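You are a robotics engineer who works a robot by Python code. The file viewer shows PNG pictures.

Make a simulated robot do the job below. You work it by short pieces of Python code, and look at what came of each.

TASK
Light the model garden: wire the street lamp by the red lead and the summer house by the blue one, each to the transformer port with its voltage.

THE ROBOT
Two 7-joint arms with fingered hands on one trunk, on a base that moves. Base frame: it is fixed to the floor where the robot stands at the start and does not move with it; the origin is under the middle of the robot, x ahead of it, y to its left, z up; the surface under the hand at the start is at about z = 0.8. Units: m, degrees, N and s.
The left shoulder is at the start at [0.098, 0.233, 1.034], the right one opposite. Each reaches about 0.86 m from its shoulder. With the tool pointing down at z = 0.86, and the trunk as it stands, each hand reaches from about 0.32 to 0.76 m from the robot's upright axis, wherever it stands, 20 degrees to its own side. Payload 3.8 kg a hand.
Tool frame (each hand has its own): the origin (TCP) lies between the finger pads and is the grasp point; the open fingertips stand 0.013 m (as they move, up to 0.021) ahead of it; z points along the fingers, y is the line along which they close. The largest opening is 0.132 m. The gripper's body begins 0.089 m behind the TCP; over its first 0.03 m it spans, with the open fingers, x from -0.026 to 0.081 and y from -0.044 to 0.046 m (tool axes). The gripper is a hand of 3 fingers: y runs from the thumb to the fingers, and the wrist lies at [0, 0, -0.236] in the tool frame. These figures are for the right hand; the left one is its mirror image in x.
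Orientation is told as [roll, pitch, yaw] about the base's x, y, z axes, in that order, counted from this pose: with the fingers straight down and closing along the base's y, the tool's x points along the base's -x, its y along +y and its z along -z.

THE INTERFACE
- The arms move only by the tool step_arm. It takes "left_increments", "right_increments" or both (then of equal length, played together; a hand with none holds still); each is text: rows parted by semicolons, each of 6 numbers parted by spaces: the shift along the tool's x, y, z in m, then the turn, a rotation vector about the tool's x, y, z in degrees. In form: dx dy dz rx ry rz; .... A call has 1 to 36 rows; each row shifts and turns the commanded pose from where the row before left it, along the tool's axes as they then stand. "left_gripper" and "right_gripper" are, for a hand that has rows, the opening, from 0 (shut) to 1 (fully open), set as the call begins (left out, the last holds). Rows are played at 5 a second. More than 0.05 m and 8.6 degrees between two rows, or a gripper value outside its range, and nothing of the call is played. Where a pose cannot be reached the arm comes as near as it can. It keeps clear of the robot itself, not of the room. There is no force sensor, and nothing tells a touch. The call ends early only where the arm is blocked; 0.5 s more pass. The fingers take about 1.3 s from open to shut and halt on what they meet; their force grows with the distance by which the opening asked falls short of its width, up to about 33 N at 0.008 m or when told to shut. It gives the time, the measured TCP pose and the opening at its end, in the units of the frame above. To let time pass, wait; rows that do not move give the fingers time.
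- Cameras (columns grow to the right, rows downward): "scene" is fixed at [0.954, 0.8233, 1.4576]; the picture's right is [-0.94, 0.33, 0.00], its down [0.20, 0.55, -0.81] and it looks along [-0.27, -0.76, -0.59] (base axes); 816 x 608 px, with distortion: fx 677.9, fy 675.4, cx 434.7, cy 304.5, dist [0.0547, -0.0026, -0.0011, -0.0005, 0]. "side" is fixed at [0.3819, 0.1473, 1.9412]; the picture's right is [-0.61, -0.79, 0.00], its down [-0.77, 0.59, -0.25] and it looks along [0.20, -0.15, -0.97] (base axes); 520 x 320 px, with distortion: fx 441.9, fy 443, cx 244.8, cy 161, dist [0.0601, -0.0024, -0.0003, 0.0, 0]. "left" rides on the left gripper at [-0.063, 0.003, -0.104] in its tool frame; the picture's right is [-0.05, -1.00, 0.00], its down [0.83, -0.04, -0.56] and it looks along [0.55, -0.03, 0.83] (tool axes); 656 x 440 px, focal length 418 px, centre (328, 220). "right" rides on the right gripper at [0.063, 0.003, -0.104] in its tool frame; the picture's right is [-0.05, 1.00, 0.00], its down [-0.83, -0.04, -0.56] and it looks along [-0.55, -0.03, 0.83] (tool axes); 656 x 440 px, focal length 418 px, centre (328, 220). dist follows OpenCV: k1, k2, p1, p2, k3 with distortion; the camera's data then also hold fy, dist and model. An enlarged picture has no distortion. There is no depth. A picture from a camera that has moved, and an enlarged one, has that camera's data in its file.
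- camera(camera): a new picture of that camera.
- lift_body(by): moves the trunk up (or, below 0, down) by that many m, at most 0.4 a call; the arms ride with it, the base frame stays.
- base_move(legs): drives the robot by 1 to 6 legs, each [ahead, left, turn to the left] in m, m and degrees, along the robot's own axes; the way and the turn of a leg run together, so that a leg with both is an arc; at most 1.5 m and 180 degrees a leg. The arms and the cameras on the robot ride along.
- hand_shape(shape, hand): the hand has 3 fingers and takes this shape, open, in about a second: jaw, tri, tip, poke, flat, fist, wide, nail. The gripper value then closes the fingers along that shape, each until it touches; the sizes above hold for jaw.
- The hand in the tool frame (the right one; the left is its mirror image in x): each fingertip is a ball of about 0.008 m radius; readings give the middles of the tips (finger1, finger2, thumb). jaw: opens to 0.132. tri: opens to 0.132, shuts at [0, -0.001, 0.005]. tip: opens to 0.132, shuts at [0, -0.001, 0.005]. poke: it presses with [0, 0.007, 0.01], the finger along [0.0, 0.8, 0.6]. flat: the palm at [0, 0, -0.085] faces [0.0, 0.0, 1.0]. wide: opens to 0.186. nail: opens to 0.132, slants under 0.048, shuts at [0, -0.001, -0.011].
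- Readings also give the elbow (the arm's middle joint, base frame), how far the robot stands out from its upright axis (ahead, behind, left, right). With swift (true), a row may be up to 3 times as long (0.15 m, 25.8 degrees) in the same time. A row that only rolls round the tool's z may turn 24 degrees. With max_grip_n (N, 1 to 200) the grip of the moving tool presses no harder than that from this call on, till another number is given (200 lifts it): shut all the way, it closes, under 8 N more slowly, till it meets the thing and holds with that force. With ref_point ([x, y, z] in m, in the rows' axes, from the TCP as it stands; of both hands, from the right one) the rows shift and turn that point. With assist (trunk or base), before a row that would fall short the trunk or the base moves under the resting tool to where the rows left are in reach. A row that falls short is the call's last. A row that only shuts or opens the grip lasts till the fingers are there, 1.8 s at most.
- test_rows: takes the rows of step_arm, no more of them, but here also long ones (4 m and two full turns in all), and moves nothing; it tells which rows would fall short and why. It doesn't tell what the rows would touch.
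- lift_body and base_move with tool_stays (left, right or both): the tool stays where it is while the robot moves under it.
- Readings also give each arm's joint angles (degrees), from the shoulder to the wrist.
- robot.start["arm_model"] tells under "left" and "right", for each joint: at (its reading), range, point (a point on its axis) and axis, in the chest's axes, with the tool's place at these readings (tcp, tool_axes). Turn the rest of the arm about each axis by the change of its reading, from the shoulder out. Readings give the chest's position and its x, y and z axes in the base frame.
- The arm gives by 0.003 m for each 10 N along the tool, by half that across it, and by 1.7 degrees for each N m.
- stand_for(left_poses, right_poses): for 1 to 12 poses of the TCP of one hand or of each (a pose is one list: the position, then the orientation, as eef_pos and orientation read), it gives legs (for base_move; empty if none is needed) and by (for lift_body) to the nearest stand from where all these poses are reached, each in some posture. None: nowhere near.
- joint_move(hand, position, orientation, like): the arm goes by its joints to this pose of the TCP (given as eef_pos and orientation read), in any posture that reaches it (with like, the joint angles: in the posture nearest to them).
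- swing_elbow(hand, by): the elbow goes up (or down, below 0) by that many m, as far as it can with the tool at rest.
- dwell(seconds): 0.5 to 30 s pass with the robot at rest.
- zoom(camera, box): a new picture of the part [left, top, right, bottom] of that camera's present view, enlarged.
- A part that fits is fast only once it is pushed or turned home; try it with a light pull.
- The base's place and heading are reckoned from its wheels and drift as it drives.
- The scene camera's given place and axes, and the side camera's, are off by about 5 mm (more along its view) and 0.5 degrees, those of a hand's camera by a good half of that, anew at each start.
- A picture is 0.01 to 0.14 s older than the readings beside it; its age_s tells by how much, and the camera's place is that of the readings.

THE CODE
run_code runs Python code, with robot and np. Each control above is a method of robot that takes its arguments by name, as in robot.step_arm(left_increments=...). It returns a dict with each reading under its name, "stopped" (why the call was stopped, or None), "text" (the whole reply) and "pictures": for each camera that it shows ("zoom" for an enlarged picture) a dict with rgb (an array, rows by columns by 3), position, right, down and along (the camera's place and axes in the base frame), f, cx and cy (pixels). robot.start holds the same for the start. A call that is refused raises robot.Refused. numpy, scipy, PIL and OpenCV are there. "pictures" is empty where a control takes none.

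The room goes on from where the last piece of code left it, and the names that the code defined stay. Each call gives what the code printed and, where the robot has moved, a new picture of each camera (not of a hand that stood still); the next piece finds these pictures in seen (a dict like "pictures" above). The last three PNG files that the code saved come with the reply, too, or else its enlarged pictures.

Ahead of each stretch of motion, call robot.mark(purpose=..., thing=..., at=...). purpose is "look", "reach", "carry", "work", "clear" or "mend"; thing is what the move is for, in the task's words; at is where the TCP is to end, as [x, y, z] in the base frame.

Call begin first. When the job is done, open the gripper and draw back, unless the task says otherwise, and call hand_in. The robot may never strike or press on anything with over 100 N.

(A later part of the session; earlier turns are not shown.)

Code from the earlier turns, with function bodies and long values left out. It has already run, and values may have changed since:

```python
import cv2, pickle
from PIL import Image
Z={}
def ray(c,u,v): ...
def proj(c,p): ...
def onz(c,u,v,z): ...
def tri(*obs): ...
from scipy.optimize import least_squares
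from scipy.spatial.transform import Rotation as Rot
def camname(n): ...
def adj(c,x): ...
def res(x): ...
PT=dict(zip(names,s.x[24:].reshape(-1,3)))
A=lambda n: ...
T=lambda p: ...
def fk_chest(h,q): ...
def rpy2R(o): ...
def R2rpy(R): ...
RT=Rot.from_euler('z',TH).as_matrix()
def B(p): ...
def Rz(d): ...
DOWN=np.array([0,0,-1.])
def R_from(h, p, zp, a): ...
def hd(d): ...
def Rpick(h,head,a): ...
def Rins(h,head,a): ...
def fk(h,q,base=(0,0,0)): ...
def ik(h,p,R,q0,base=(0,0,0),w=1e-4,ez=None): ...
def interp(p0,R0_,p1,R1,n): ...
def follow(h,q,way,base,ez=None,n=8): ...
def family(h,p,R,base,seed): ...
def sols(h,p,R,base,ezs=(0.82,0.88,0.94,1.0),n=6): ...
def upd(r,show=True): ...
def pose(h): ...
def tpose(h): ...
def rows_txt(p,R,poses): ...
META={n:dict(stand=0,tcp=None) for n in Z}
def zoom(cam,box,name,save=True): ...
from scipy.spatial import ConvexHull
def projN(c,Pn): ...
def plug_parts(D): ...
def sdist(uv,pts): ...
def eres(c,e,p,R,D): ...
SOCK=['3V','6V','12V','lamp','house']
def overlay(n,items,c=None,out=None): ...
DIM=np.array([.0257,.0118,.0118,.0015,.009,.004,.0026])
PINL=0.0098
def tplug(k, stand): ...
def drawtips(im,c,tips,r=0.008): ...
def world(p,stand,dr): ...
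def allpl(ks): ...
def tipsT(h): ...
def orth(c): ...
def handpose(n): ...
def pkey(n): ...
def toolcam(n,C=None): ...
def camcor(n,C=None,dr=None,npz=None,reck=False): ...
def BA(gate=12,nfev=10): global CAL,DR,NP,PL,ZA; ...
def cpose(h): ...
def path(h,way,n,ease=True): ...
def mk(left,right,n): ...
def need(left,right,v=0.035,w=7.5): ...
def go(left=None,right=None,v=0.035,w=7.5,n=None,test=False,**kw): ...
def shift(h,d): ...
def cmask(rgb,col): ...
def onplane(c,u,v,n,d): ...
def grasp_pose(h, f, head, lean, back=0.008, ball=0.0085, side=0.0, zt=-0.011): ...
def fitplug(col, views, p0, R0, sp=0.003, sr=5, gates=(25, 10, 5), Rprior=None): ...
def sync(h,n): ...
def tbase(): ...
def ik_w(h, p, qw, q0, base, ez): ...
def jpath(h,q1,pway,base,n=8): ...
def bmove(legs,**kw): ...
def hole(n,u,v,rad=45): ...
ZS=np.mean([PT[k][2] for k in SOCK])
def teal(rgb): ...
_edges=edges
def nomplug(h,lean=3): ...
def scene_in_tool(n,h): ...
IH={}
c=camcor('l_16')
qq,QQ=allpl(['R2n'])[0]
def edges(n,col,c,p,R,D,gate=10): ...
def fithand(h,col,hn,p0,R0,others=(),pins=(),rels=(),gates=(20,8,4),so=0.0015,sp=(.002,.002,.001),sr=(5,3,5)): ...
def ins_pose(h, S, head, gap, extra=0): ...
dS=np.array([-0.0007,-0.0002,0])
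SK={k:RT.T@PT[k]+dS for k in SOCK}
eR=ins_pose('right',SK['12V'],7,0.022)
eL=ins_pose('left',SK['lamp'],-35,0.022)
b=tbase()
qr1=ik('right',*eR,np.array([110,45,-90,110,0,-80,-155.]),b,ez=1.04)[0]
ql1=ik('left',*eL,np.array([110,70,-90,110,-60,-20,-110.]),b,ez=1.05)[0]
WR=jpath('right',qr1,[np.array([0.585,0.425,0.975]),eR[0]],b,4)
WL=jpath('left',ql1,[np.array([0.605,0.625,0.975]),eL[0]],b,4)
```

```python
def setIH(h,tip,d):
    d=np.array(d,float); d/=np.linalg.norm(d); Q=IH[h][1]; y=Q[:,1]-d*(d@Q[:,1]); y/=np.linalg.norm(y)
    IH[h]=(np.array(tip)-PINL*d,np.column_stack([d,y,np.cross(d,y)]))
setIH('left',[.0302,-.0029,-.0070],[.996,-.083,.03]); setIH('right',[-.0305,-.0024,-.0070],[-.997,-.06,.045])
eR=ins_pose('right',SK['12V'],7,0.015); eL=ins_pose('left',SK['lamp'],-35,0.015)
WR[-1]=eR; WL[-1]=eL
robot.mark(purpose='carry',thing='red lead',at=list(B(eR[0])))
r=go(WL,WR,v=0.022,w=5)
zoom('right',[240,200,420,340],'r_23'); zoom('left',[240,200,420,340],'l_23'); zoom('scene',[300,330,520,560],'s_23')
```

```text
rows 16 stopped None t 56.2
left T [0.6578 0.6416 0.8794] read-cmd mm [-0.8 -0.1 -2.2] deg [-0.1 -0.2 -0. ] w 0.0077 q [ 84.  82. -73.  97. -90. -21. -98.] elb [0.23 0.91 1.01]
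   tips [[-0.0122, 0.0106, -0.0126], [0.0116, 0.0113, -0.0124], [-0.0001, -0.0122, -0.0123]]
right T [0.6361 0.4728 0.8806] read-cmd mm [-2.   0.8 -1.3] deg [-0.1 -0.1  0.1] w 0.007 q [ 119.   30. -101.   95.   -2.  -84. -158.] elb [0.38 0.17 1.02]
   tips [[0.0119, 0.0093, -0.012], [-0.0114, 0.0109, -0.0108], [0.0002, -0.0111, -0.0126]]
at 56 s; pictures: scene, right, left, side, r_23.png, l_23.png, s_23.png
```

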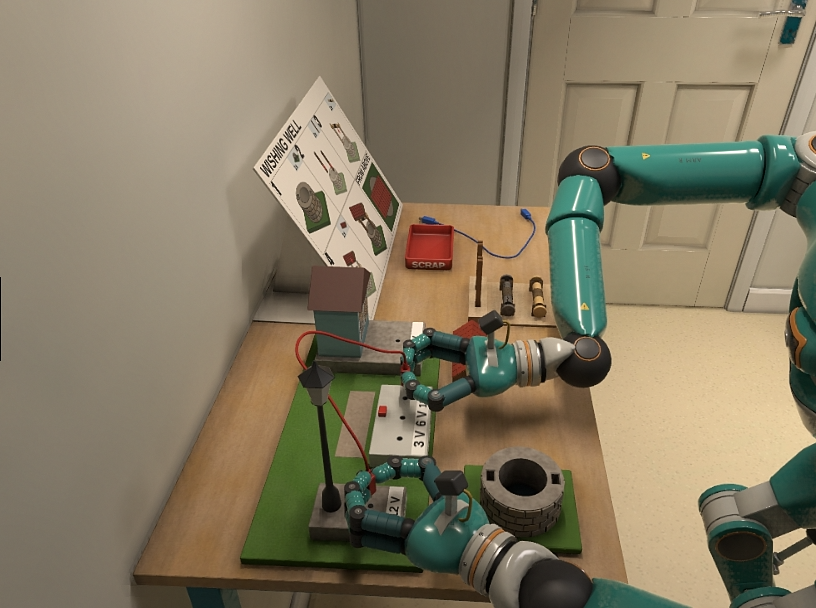

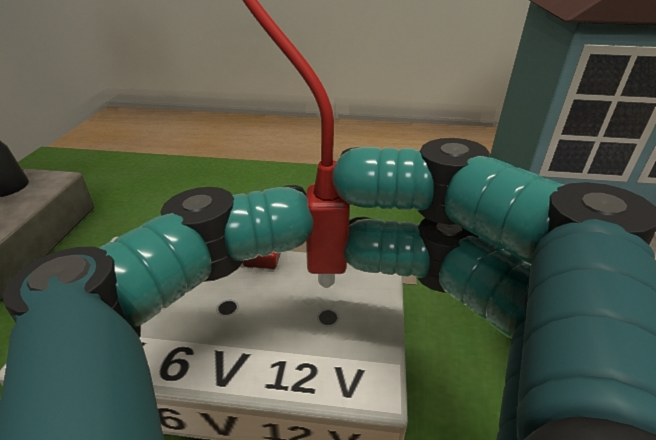

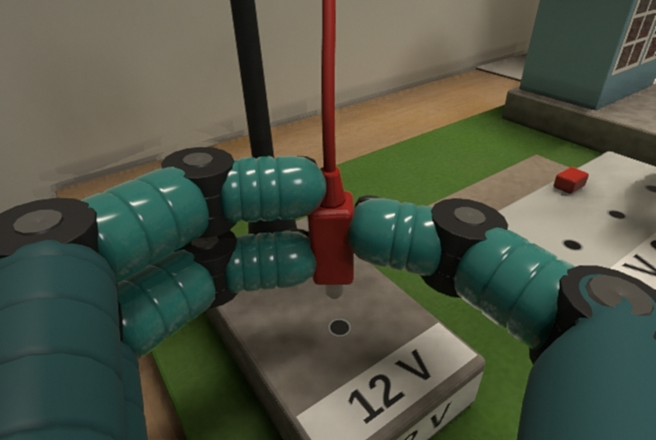

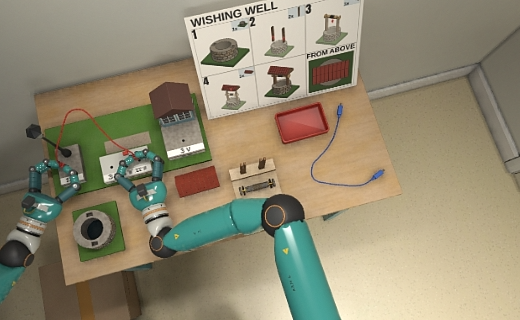

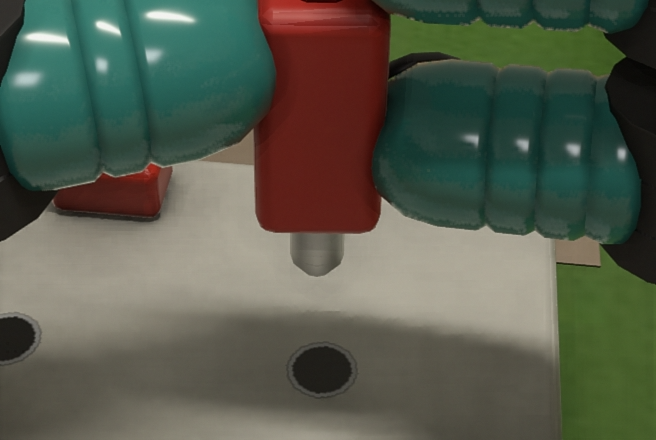

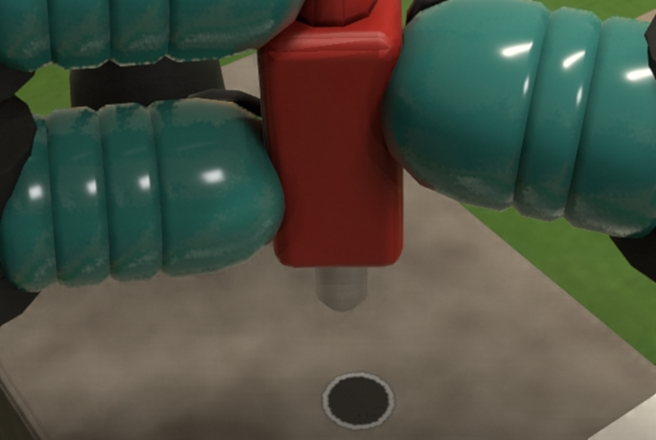

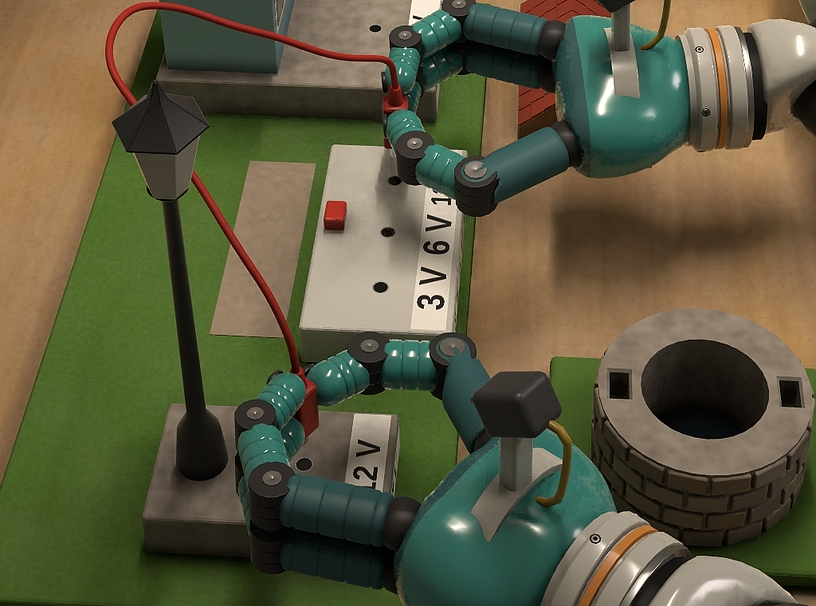

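```python
zoom('scene',[375,350,435,410],'s_23r'); zoom('scene',[340,460,400,520],'s_23l')
def sock_in_tool(h,n,u,v):
    uv=hole(n,u,v,60); c=toolcam(n); p,R=handpose(n); up=R.T@np.array([0,0,1.])
    S=onplane(c,*uv,up,ZS-p[2]); t=IH[h][0]+PINL*IH[h][1][:,0]
    print(h,'hole px',uv,'in tool',S,'hole - tip (table axes) mm',(RT.T@R@(S-t)*1000).round(2),'TCP z',p[2]); return S,uv
SR,uvR=sock_in_tool('right','r_23',321,369); SL,uvL=sock_in_tool('left','l_23',358,400)
for h,n,S in(('right','s_23r',SR),('left','s_23l',SL)):
    c=scene_in_tool(n,h); im=overlay(n,[IH[h]],c); u,v=proj(c,S); cv2.drawMarker(im,(int(u),int(v)),(255,255,0),0,14,1); Image.fromarray(im).save('ov_'+n+'.png'); print(n,u,v)
```

```text
right hole px [322.1023 369.9806] in tool [-0.045  -0.0027 -0.0076] hole - tip (table axes) mm [ -1.19  -0.7  -14.48] TCP z 0.8813592489321997
left hole px [358.4024 400.9192] in tool [ 0.0433 -0.0054 -0.0077] hole - tip (table axes) mm [ -1.64  -0.52 -13.2 ] TCP z 0.8799601647368296
s_23r 439.8916560540751 473.8152586059632
s_23l 440.31766762089353 435.039189758568
at 56 s; pictures: s_23l.png, ov_s_23r.png, ov_s_23l.png
```

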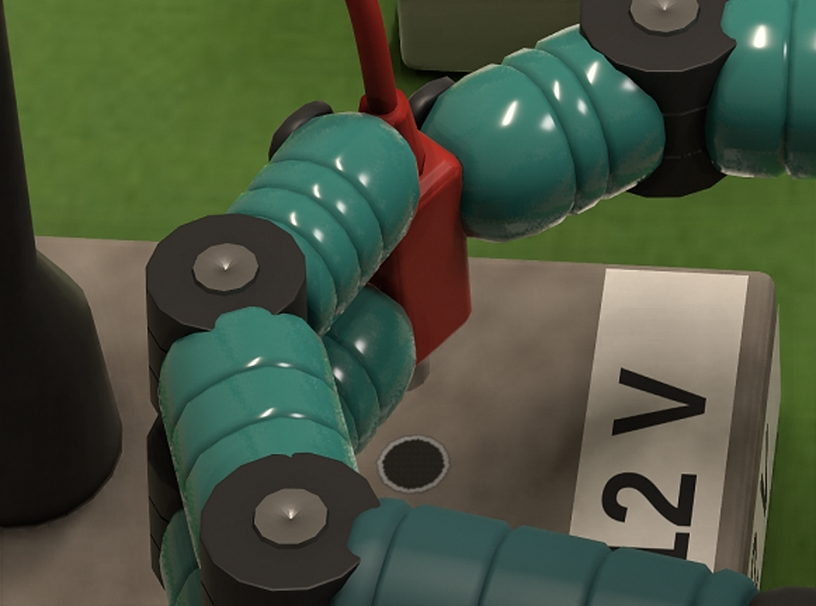

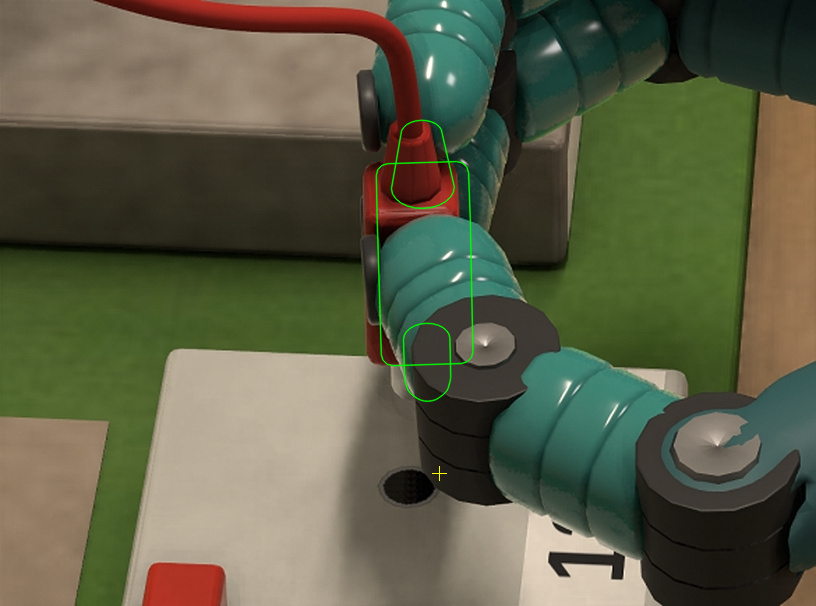

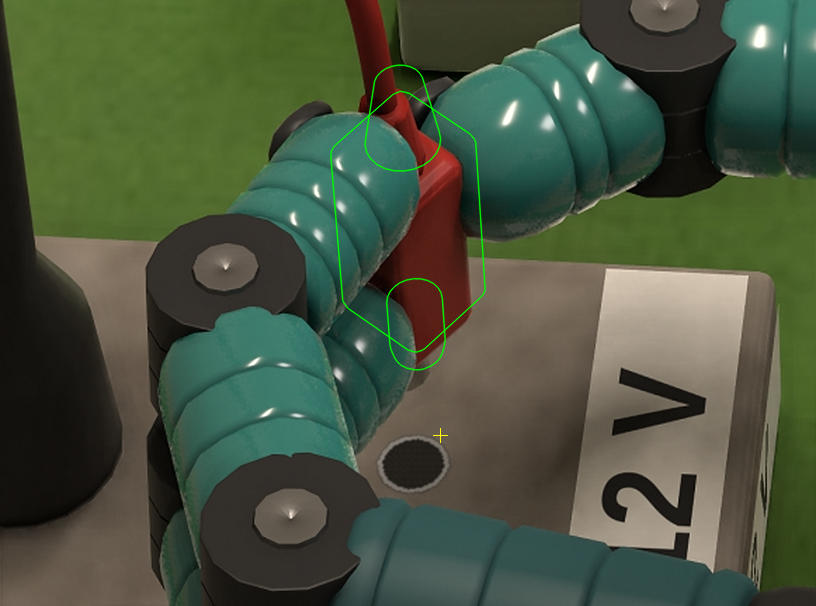

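```python
def rel_sock(h,col,sn,guess,suv,hn,huv,extra=()):
    c0=scene_in_tool(sn,h); p,Q=IH[h]; k=((p-c0['position'])@c0['along'])/c0['f']
    def cx(x): c=dict(c0); c['position']=c0['position']-(x[0]*c0['right']+x[1]*c0['down'])*k; return c
    x=np.array(guess,float)
    for g in(10,5,3):
        e=_edges(sn,col,cx(x),p,Q,DIM,g); t=cv2.dilate(teal(Z[sn]['rgb']).astype(np.uint8),np.ones((5,5),np.uint8)); e=e[t[e[:,1].astype(int),e[:,0].astype(int)]==0]
        x=least_squares(lambda x:np.r_[eres(cx(x),e,p,Q,DIM)/k,(x-guess)*.1],x,loss='soft_l1').x
    S,rs=tri((cx(x),*suv),(toolcam(hn),*huv)); R=handpose(hn)[1]; t=p+PINL*Q[:,0]
    d=RT.T@R@(S-t); print(h,'offset px',x.round(1),len(e),'S',S,rs,'hole - tip (table) mm',(d*1000).round(2))
    im=overlay(sn,[IH[h]],cx(x))
    for u,v in e: cv2.circle(im,(int(u),int(v)),1,(255,255,0))
    Image.fromarray(im).save('ov_'+sn+'.png'); return d
dR=rel_sock('right','R','s_23r',(-13,2),(409,487),'r_23',uvR)
dL=rel_sock('left','R','s_23l',(-16,18),hole('s_23l',413,464,60),'l_23',uvL)
```

```text
right offset px [-12.3  -0.4] 109 S [-0.0475 -0.0028 -0.0051] [0.0002, 0.0002] hole - tip (table) mm [  1.24  -0.52 -17.06]
left offset px [-15.7  24.5] 82 S [ 0.0455 -0.0055 -0.0057] [0.0, 0.0] hole - tip (table) mm [ -0.05  -1.61 -15.53]
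at 56 s; pictures: ov_s_23r.png, ov_s_23l.png
```

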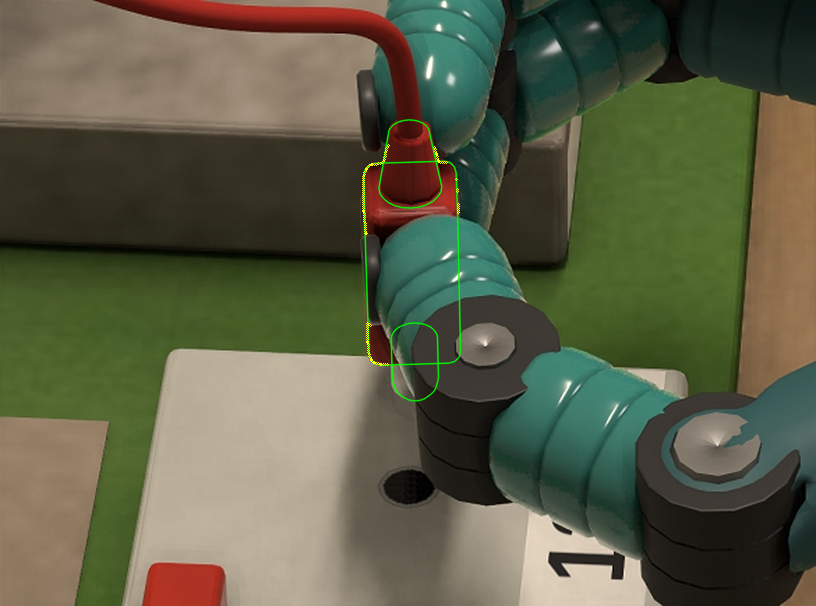

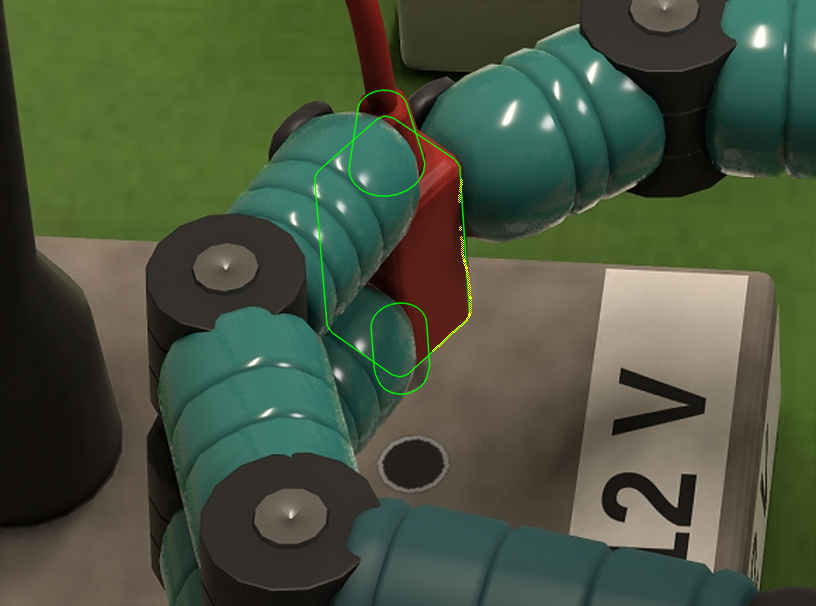

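```python
def down_to(h,d,gap):
    p,R=cpose(h); return [(p+[d[0],d[1],d[2]*0.5],R),(p+d+[0,0,gap],R)]
r=go(down_to('left',dL,0.002),down_to('right',dR,0.002),v=0.005)
zoom('right',[260,220,400,330],'r_24'); zoom('left',[260,220,400,330],'l_24');zoom('scene',[375,355,435,415],'s_24r'); zoom('scene',[340,465,400,525],'s_24l')
Image.fromarray(np.hstack([Z['r_24']['rgb'],Z['l_24']['rgb']])).save('a.png')
Image.fromarray(np.hstack([Z['s_24r']['rgb'][:,150:700],Z['s_24l']['rgb'][:,150:700]])).save('b.png')
```

```text
rows 4 stopped None t 57.4
left T [0.6591 0.6399 0.8702] read-cmd mm [ 0.5 -0.2  2.1] deg [-0.1 -0.2 -0.1] w 0.0077 q [ 83.  81. -73.  96. -91. -22. -98.] elb [0.23 0.91 1.  ]
   tips [[-0.0122, 0.0106, -0.0126], [0.0116, 0.0113, -0.0124], [-0.0001, -0.0122, -0.0123]]
right T [0.6391 0.4723 0.8668] read-cmd mm [-0.2  0.8 -0.1] deg [-0.1 -0.1  0.1] w 0.007 q [ 118.   30. -102.   94.   -4.  -83. -157.] elb [0.38 0.18 1.01]
   tips [[0.0119, 0.0093, -0.012], [-0.0114, 0.0109, -0.0108], [0.0002, -0.0111, -0.0126]]
at 57 s; pictures: scene, right, left, side, s_24l.png, a.png, b.png
```

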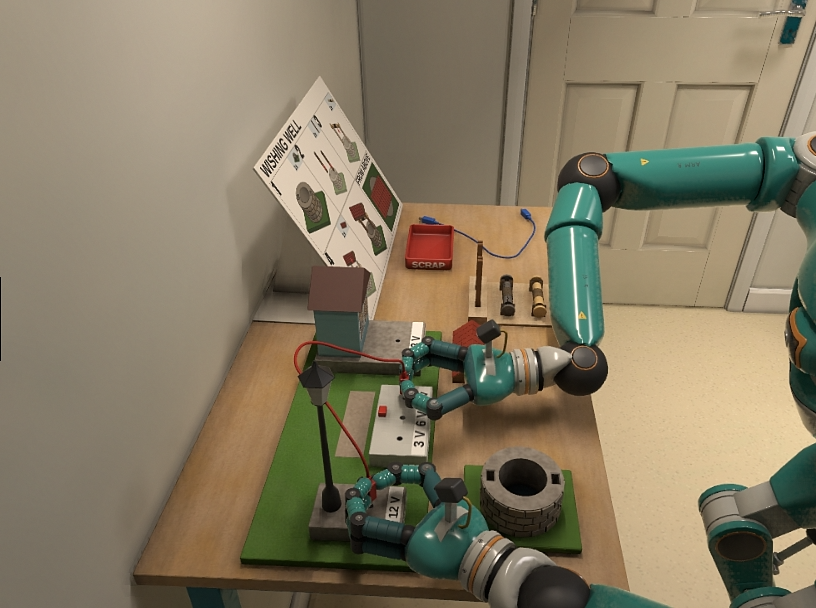

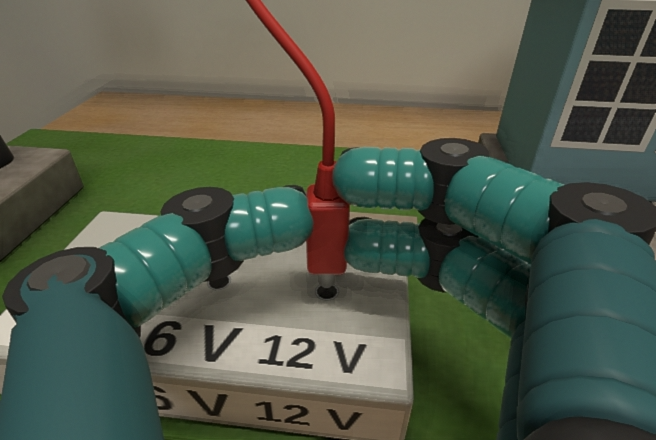

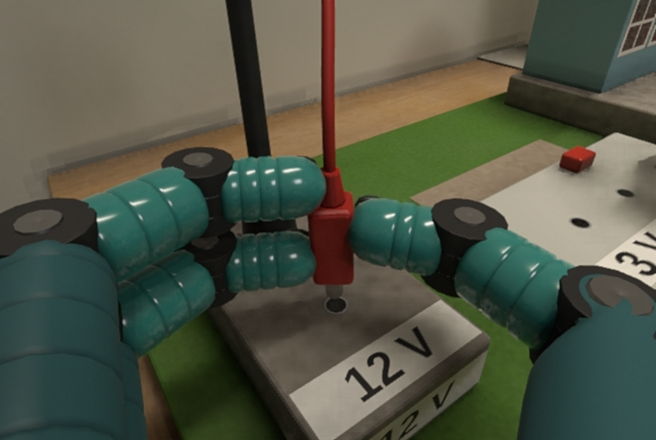

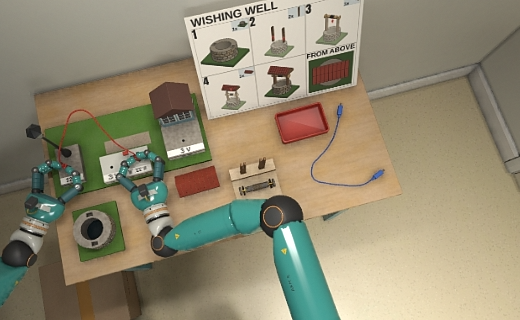

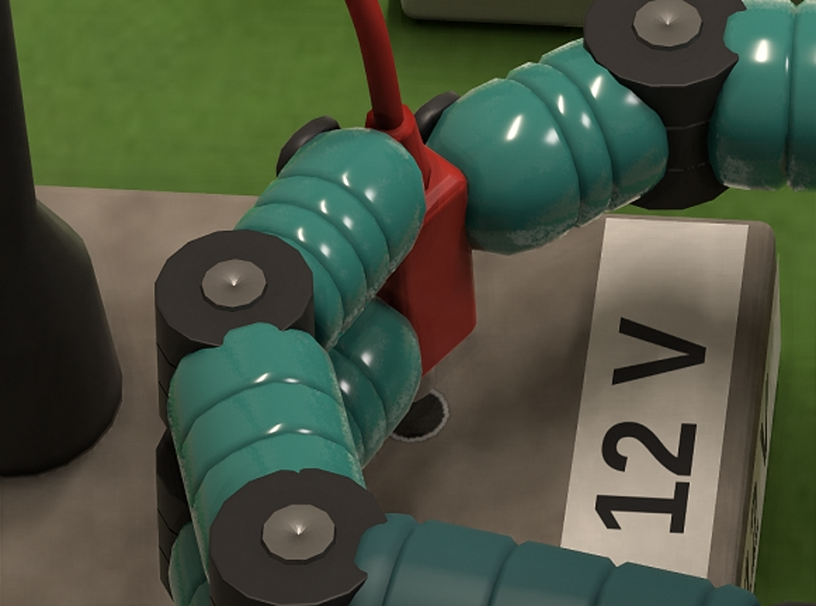

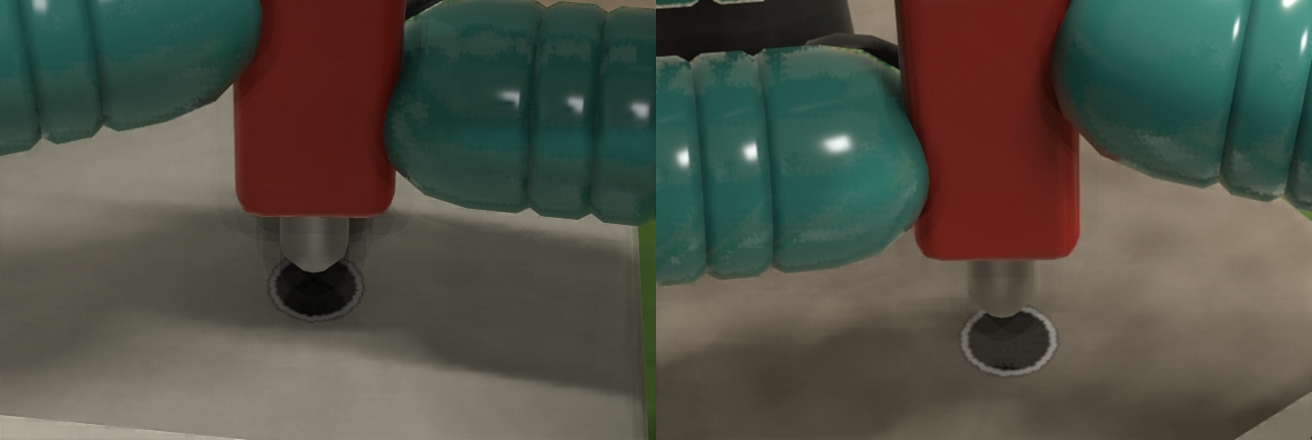

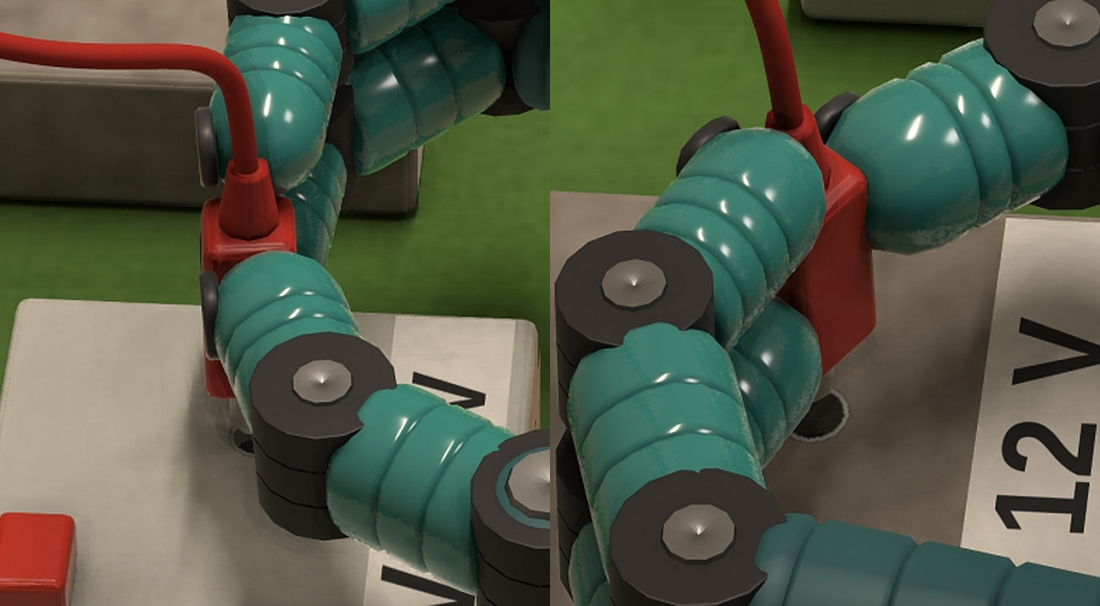

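```python
dR=rel_sock('right','R','s_24r',(-5,0),(409,437),'r_24',(316,286.5))
dL=rel_sock('left','R','s_24l',(-15,24),(414,412),'l_24',(353.5,340.5))
print(proj(camcor('s_24r'),PT['12V']),proj(camcor('s_23r'),PT['12V']),proj(camcor('s_24l'),PT['lamp']),proj(camcor('s_23l'),PT['lamp']))
```

```text
right offset px [-3.8  7.4] 104 S [-0.0327 -0.0024 -0.0076] [0.0002, 0.0002] hole - tip (table) mm [-0.65 -0.26 -2.15]
left offset px [-5.  34.6] 65 S [ 0.0343 -0.0035 -0.0069] [0.0005, 0.0005] hole - tip (table) mm [-0.2  -0.22 -4.16]
[408.783  436.0899] [408.783  486.2899] [413.205  412.3808] [413.205  462.8808]
at 57 s; pictures: ov_s_24r.png, ov_s_24l.png
```

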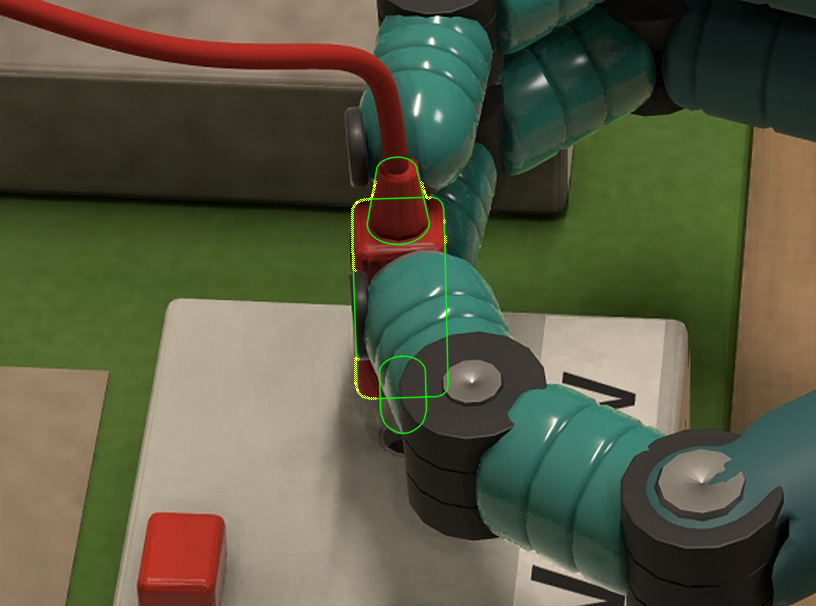

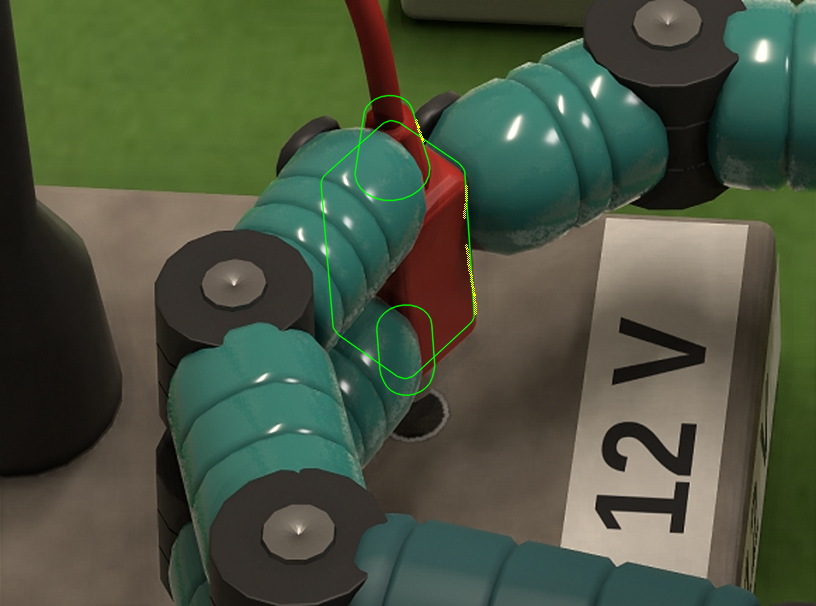

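```python
p,R=cpose('left'); topL=p+[-0.0002,-0.0003,-0.0037]
robot.mark(purpose='work',thing='red lead',at=list(B(topL-[0,0,0.010])))
r=go(left=[(topL+[0,0,0.001],R),(topL-[0,0,0.0095],R)],v=0.003)
zoom('left',[230,150,450,340],'l_25'); zoom('scene',[340,465,400,525],'s_25l')
```

```text
rows 6 stopped None t 58.9
left T [0.6586 0.6399 0.8581] read-cmd mm [0.2 0.1 3.2] deg [-0.2 -0.5 -0.1] w 0.0077 q [ 82.  80. -74.  95. -92. -24. -98.] elb [0.23 0.91 0.99]
   tips [[-0.0124, 0.0102, -0.0106], [0.0116, 0.0113, -0.0124], [-0.0001, -0.0122, -0.0123]]
at 59 s; pictures: scene, left, side, l_25.png, s_25l.png
```

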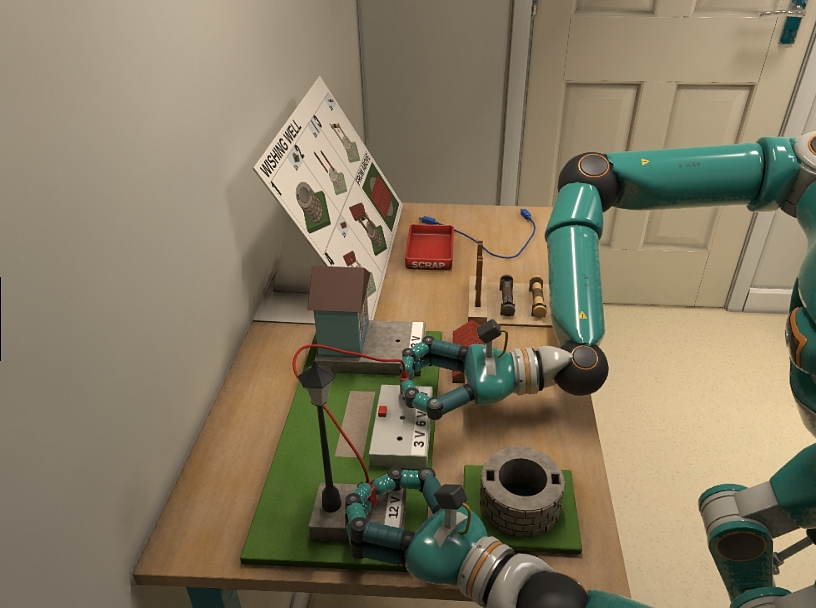

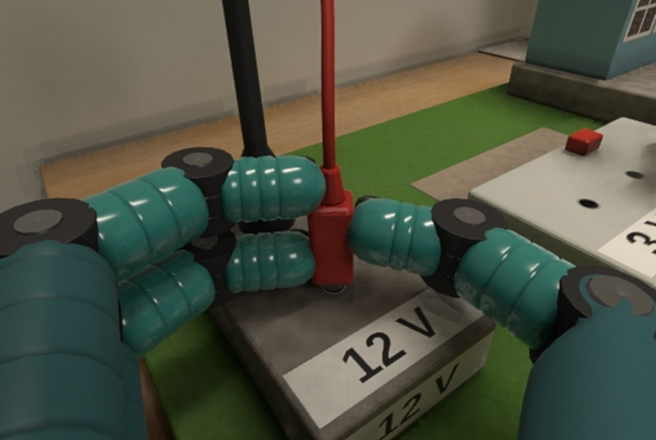

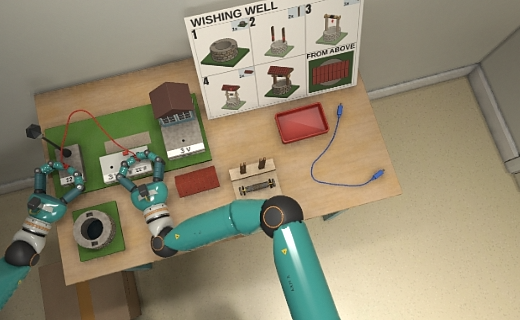

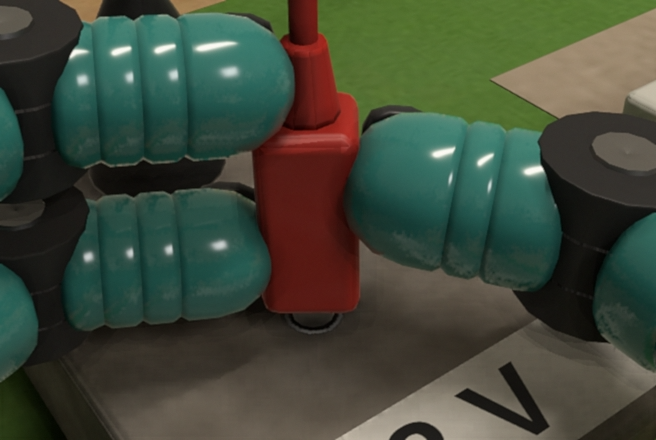

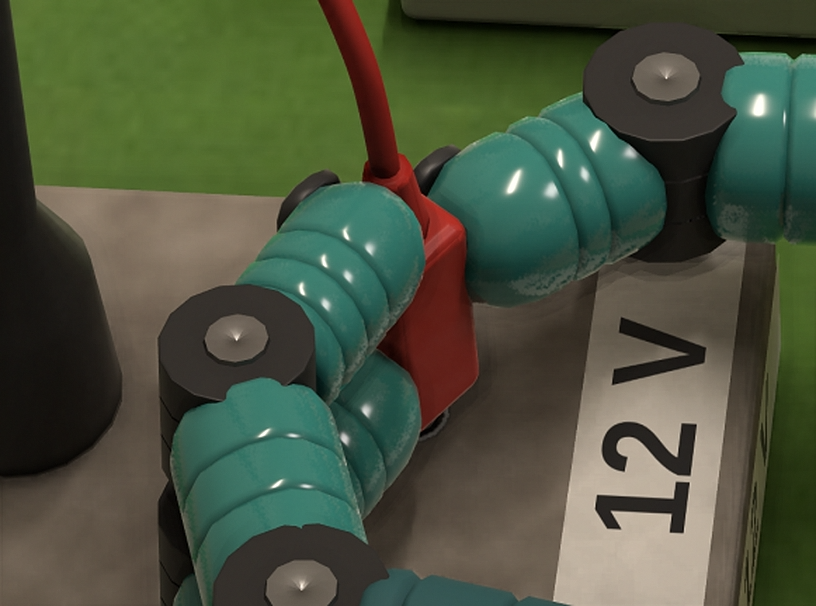

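```python
p,R=cpose('left')
r=go(left=[(p-[0,0,0.0055],R)],v=0.002,left_gripper=0.0,max_grip_n=24)
zoom('left',[230,150,450,340],'l_26'); zoom('scene',[340,465,400,525],'s_26l')
```

```text
rows 4 stopped None t 59.8
left T [0.6575 0.6392 0.8562] read-cmd mm [-0.9 -0.6  6.8] deg [-0.2 -0.5 -0.1] w 0.0057 q [ 82.  80. -74.  95. -92. -24. -98.] elb [0.23 0.91 0.99]
   tips [[-0.012, 0.0086, -0.0115], [0.0123, 0.011, -0.0109], [0.0, -0.0123, -0.0113]]
at 60 s; pictures: scene, left, side, l_26.png, s_26l.png
```

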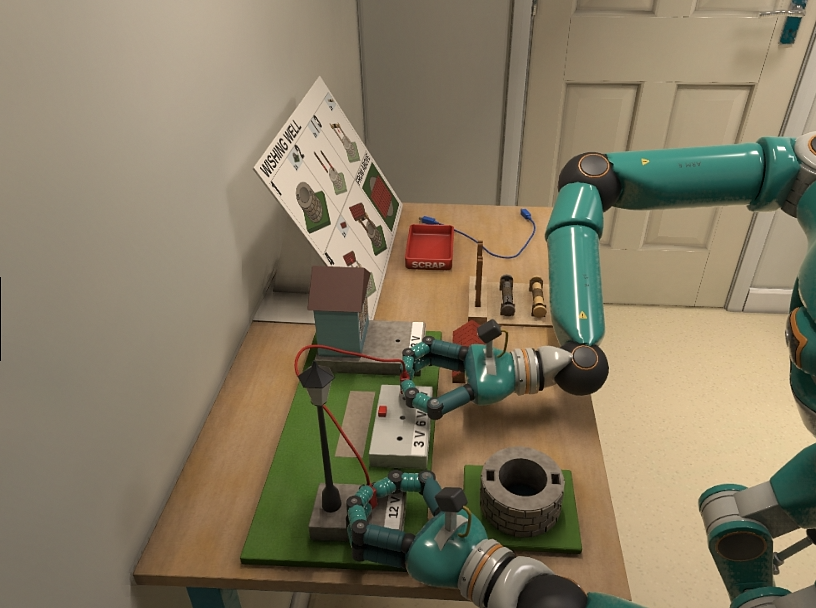

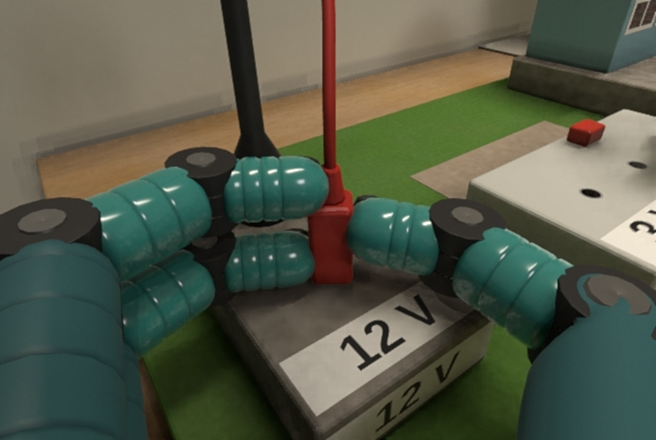

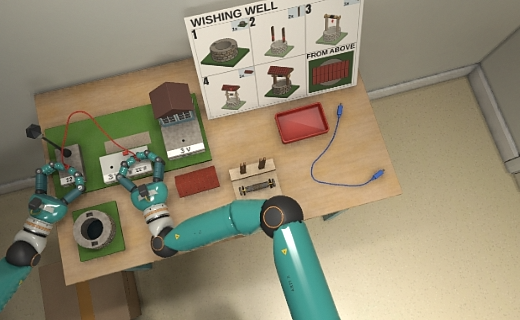

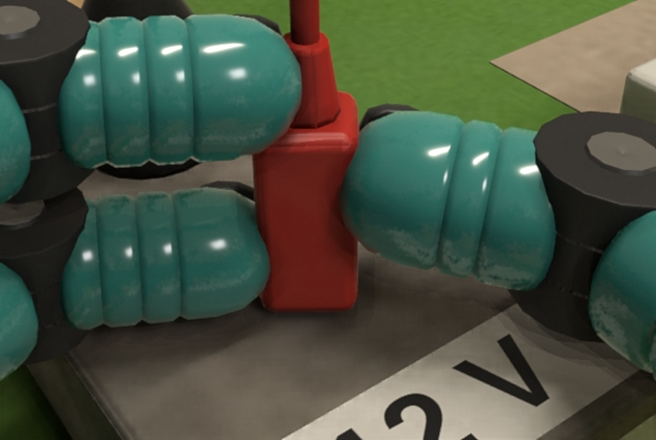

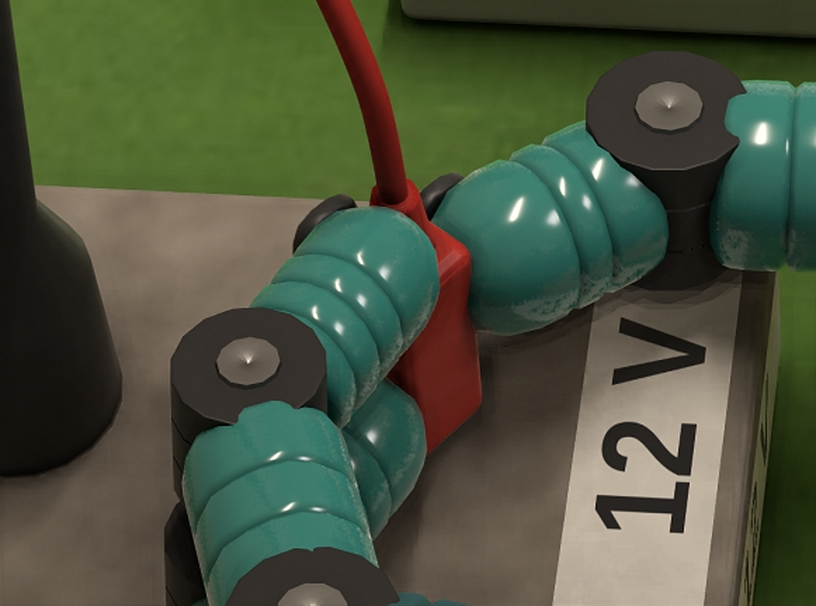

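```python
def seat(sn,key,col,head,g0=0.0):
    # height of a plugged-in plug's face over the plate, from a fixed camera's picture
    c=camcor(sn); R0_=RT@np.column_stack([DOWN,hd(head),np.cross(DOWN,hd(head))]); x=np.array([g0,0,0,0.])
    def pr(x): return PT[key]+[0,0,x[0]],R0_@Rot.from_rotvec(x[1:]).as_matrix()
    for g in(14,7,4):
        e=edges(sn,col,c,*pr(x),DIM,g)
        x=least_squares(lambda x:np.r_[eres(c,e,*pr(x),DIM)/.00015*np.sqrt(20/len(e)),x[1:]/np.radians([8,2,2])],x,loss='soft_l1',x_scale=[1e-3,.02,.02,.02]).x
    print(key,'gap mm',round(x[0]*1000,2),'tilt',np.degrees(x[1:]).round(1),len(e)); overlay(sn,[pr(x)],c); return x
seat('s_25l','lamp','R',-35,0.005); seat('s_26l','lamp','R',-35)
p,R=cpose('right'); topR=p+[-0.00065,-0.00026,-0.00215]
robot.mark(purpose='work',thing='red lead',at=list(B(topR-[0,0,0.010])))
r=go(right=[(topR+[0,0,0.0005],R),(topR-[0,0,0.0135],R)],v=0.003,right_gripper=0.0,max_grip_n=24)
zoom('right',[230,150,450,340],'r_27'); zoom('scene',[375,360,435,420],'s_27r',save=False); seat('s_27r','12V','R',7);
```

```text
lamp gap mm 4.15 tilt [ 2.6  1.6 -6.9] 81
lamp gap mm -0.48 tilt [-1.5  3.9 -5.3] 79
rows 7 stopped None t 61.7
right T [0.6386 0.472  0.856 ] read-cmd mm [-0.1  0.7  4.8] deg [ 0.2 -0.3  0. ] w 0.0052 q [ 116.   29. -102.   92.   -5.  -83. -156.] elb [0.38 0.18 1.  ]
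   tips [[0.0128, 0.0096, -0.0122], [-0.0114, 0.0109, -0.0108], [0.0002, -0.0123, -0.012]]
12V gap mm 0.58 tilt [ 1.4 -5.7 -0.8] 63
at 62 s; pictures: scene, right, side, ov_s_26l.png, r_27.png, ov_s_27r.png
```

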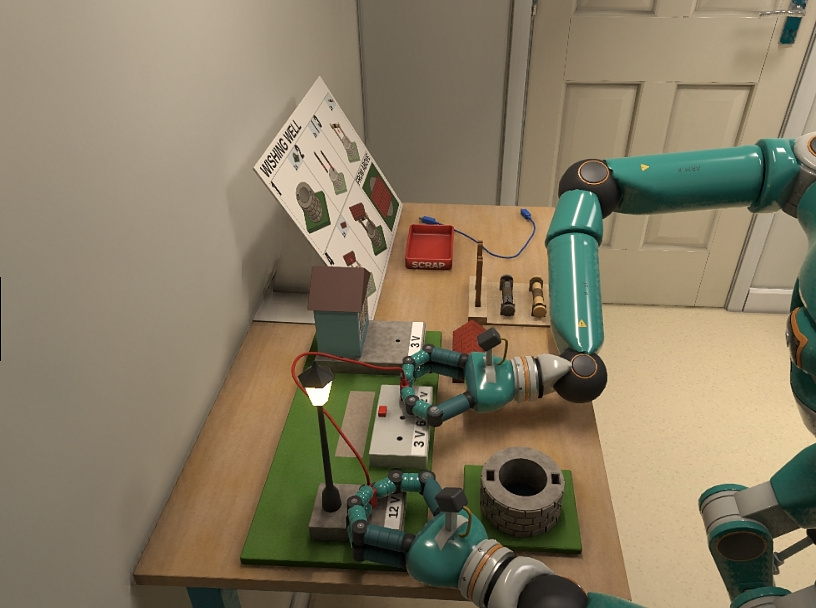

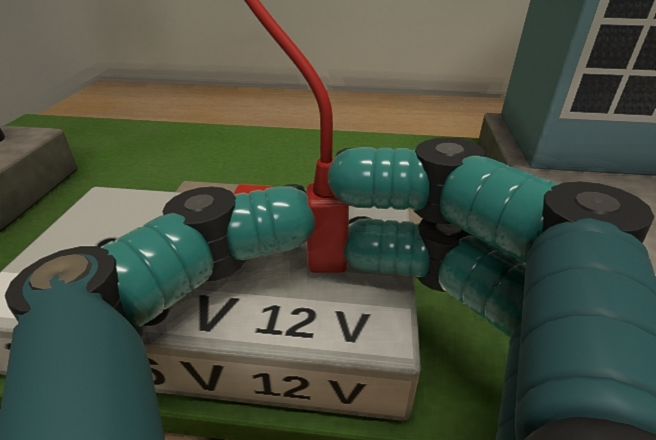

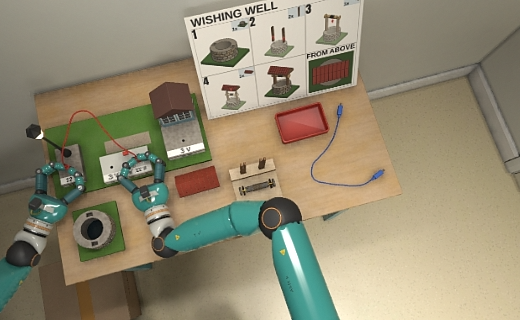

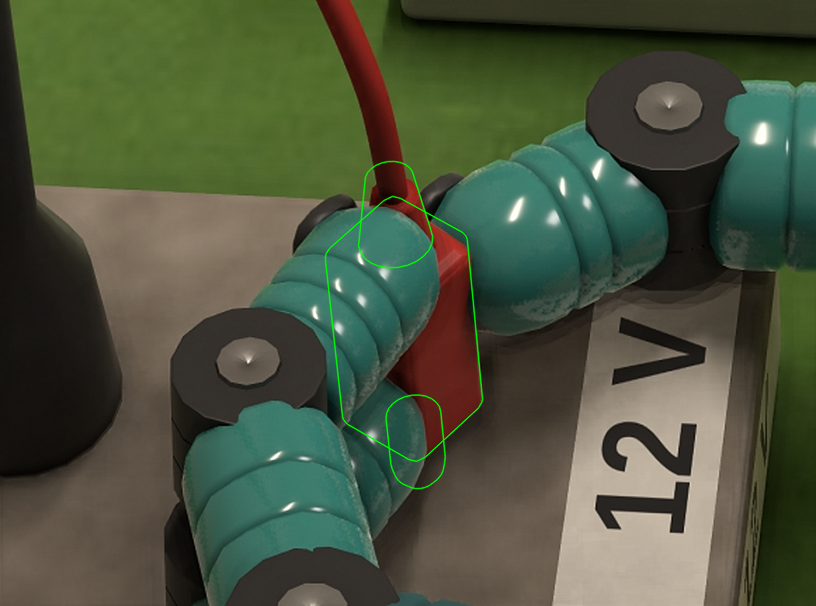

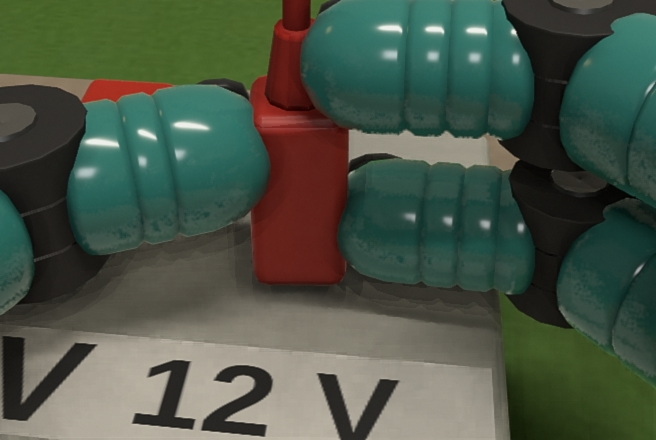

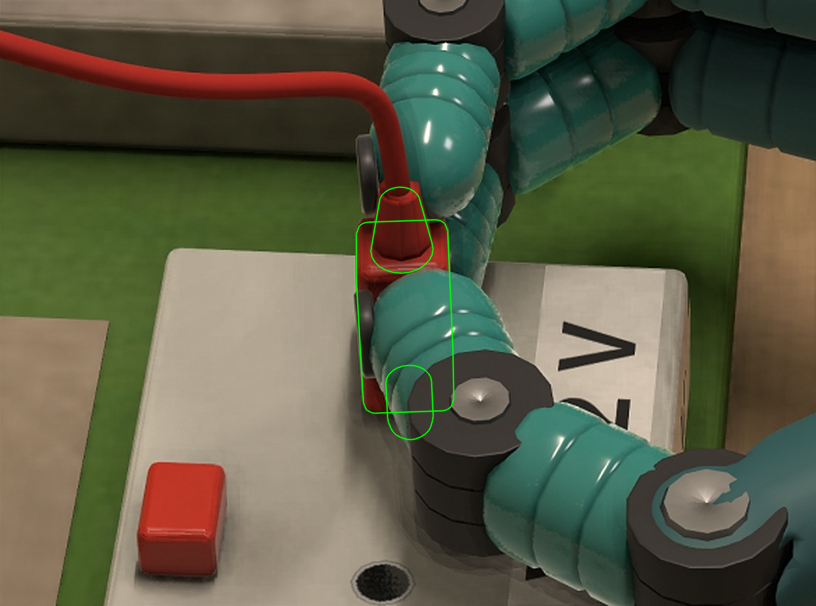

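```python
zoom('scene',[340,465,400,525],'s_27l',save=False); zoom('left',[230,150,450,340],'l_27',save=False)
r=go(shift('left',[0,0,-0.002]),shift('right',[0,0,-0.002]),n=2)
zoom('scene',[375,360,435,420],'s_28r',save=False); zoom('scene',[340,465,400,525],'s_28l',save=False)
zoom('right',[230,150,450,340],'r_28',save=False);zoom('left',[230,150,450,340],'l_28',save=False)
def moved(a,b,box,m=30):
    x0,y0,x1,y1=box; g=lambda n:Z[n]['rgb'].astype(np.float32)
    s=cv2.matchTemplate(g(b)[max(y0-m,0):y1+m,max(x0-m,0):x1+m],g(a)[y0:y1,x0:x1],cv2.TM_CCOEFF_NORMED); y,x=np.unravel_index(s.argmax(),s.shape)
    return x-min(m,x0),y-min(m,y0),round(float(s.max()),2)
print('right plug px',moved('s_27r','s_28r',(350,175,425,270)),'left plug px',moved('s_27l','s_28l',(435,330,495,450)))
print('plate in hand cams',moved('r_27','r_28',(140,345,400,400)),moved('l_27','l_28',(400,340,540,400)))
Image.fromarray(np.hstack([Z['r_28']['rgb'],Z['l_28']['rgb']])).save('a.png')
```

```text
rows 2 stopped None t 62.3
left T [0.6572 0.6393 0.8561] read-cmd mm [-1.2 -0.5  8.7] deg [-0.3 -0.6  0. ] w 0.0057 q [ 82.  80. -74.  94. -93. -24. -98.] elb [0.24 0.91 0.99]
   tips [[-0.012, 0.0086, -0.0115], [0.0123, 0.011, -0.0109], [0.0, -0.0123, -0.0113]]
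right T [0.6381 0.4718 0.8559] read-cmd mm [-0.6  0.6  6.7] deg [ 0.3 -0.5  0. ] w 0.005 q [ 116.   29. -102.   92.   -5.  -83. -156.] elb [0.38 0.18 1.  ]
   tips [[0.0126, 0.0082, -0.0113], [-0.0114, 0.0109, -0.0108], [0.0002, -0.0123, -0.012]]
right plug px (np.int64(4), np.int64(0), 0.99) left plug px (np.int64(0), np.int64(0), 0.99)
plate in hand cams (np.int64(-1), np.int64(-4), 0.99) (np.int64(1), np.int64(0), 1.0)
at 62 s; pictures: scene, side, a.png
```

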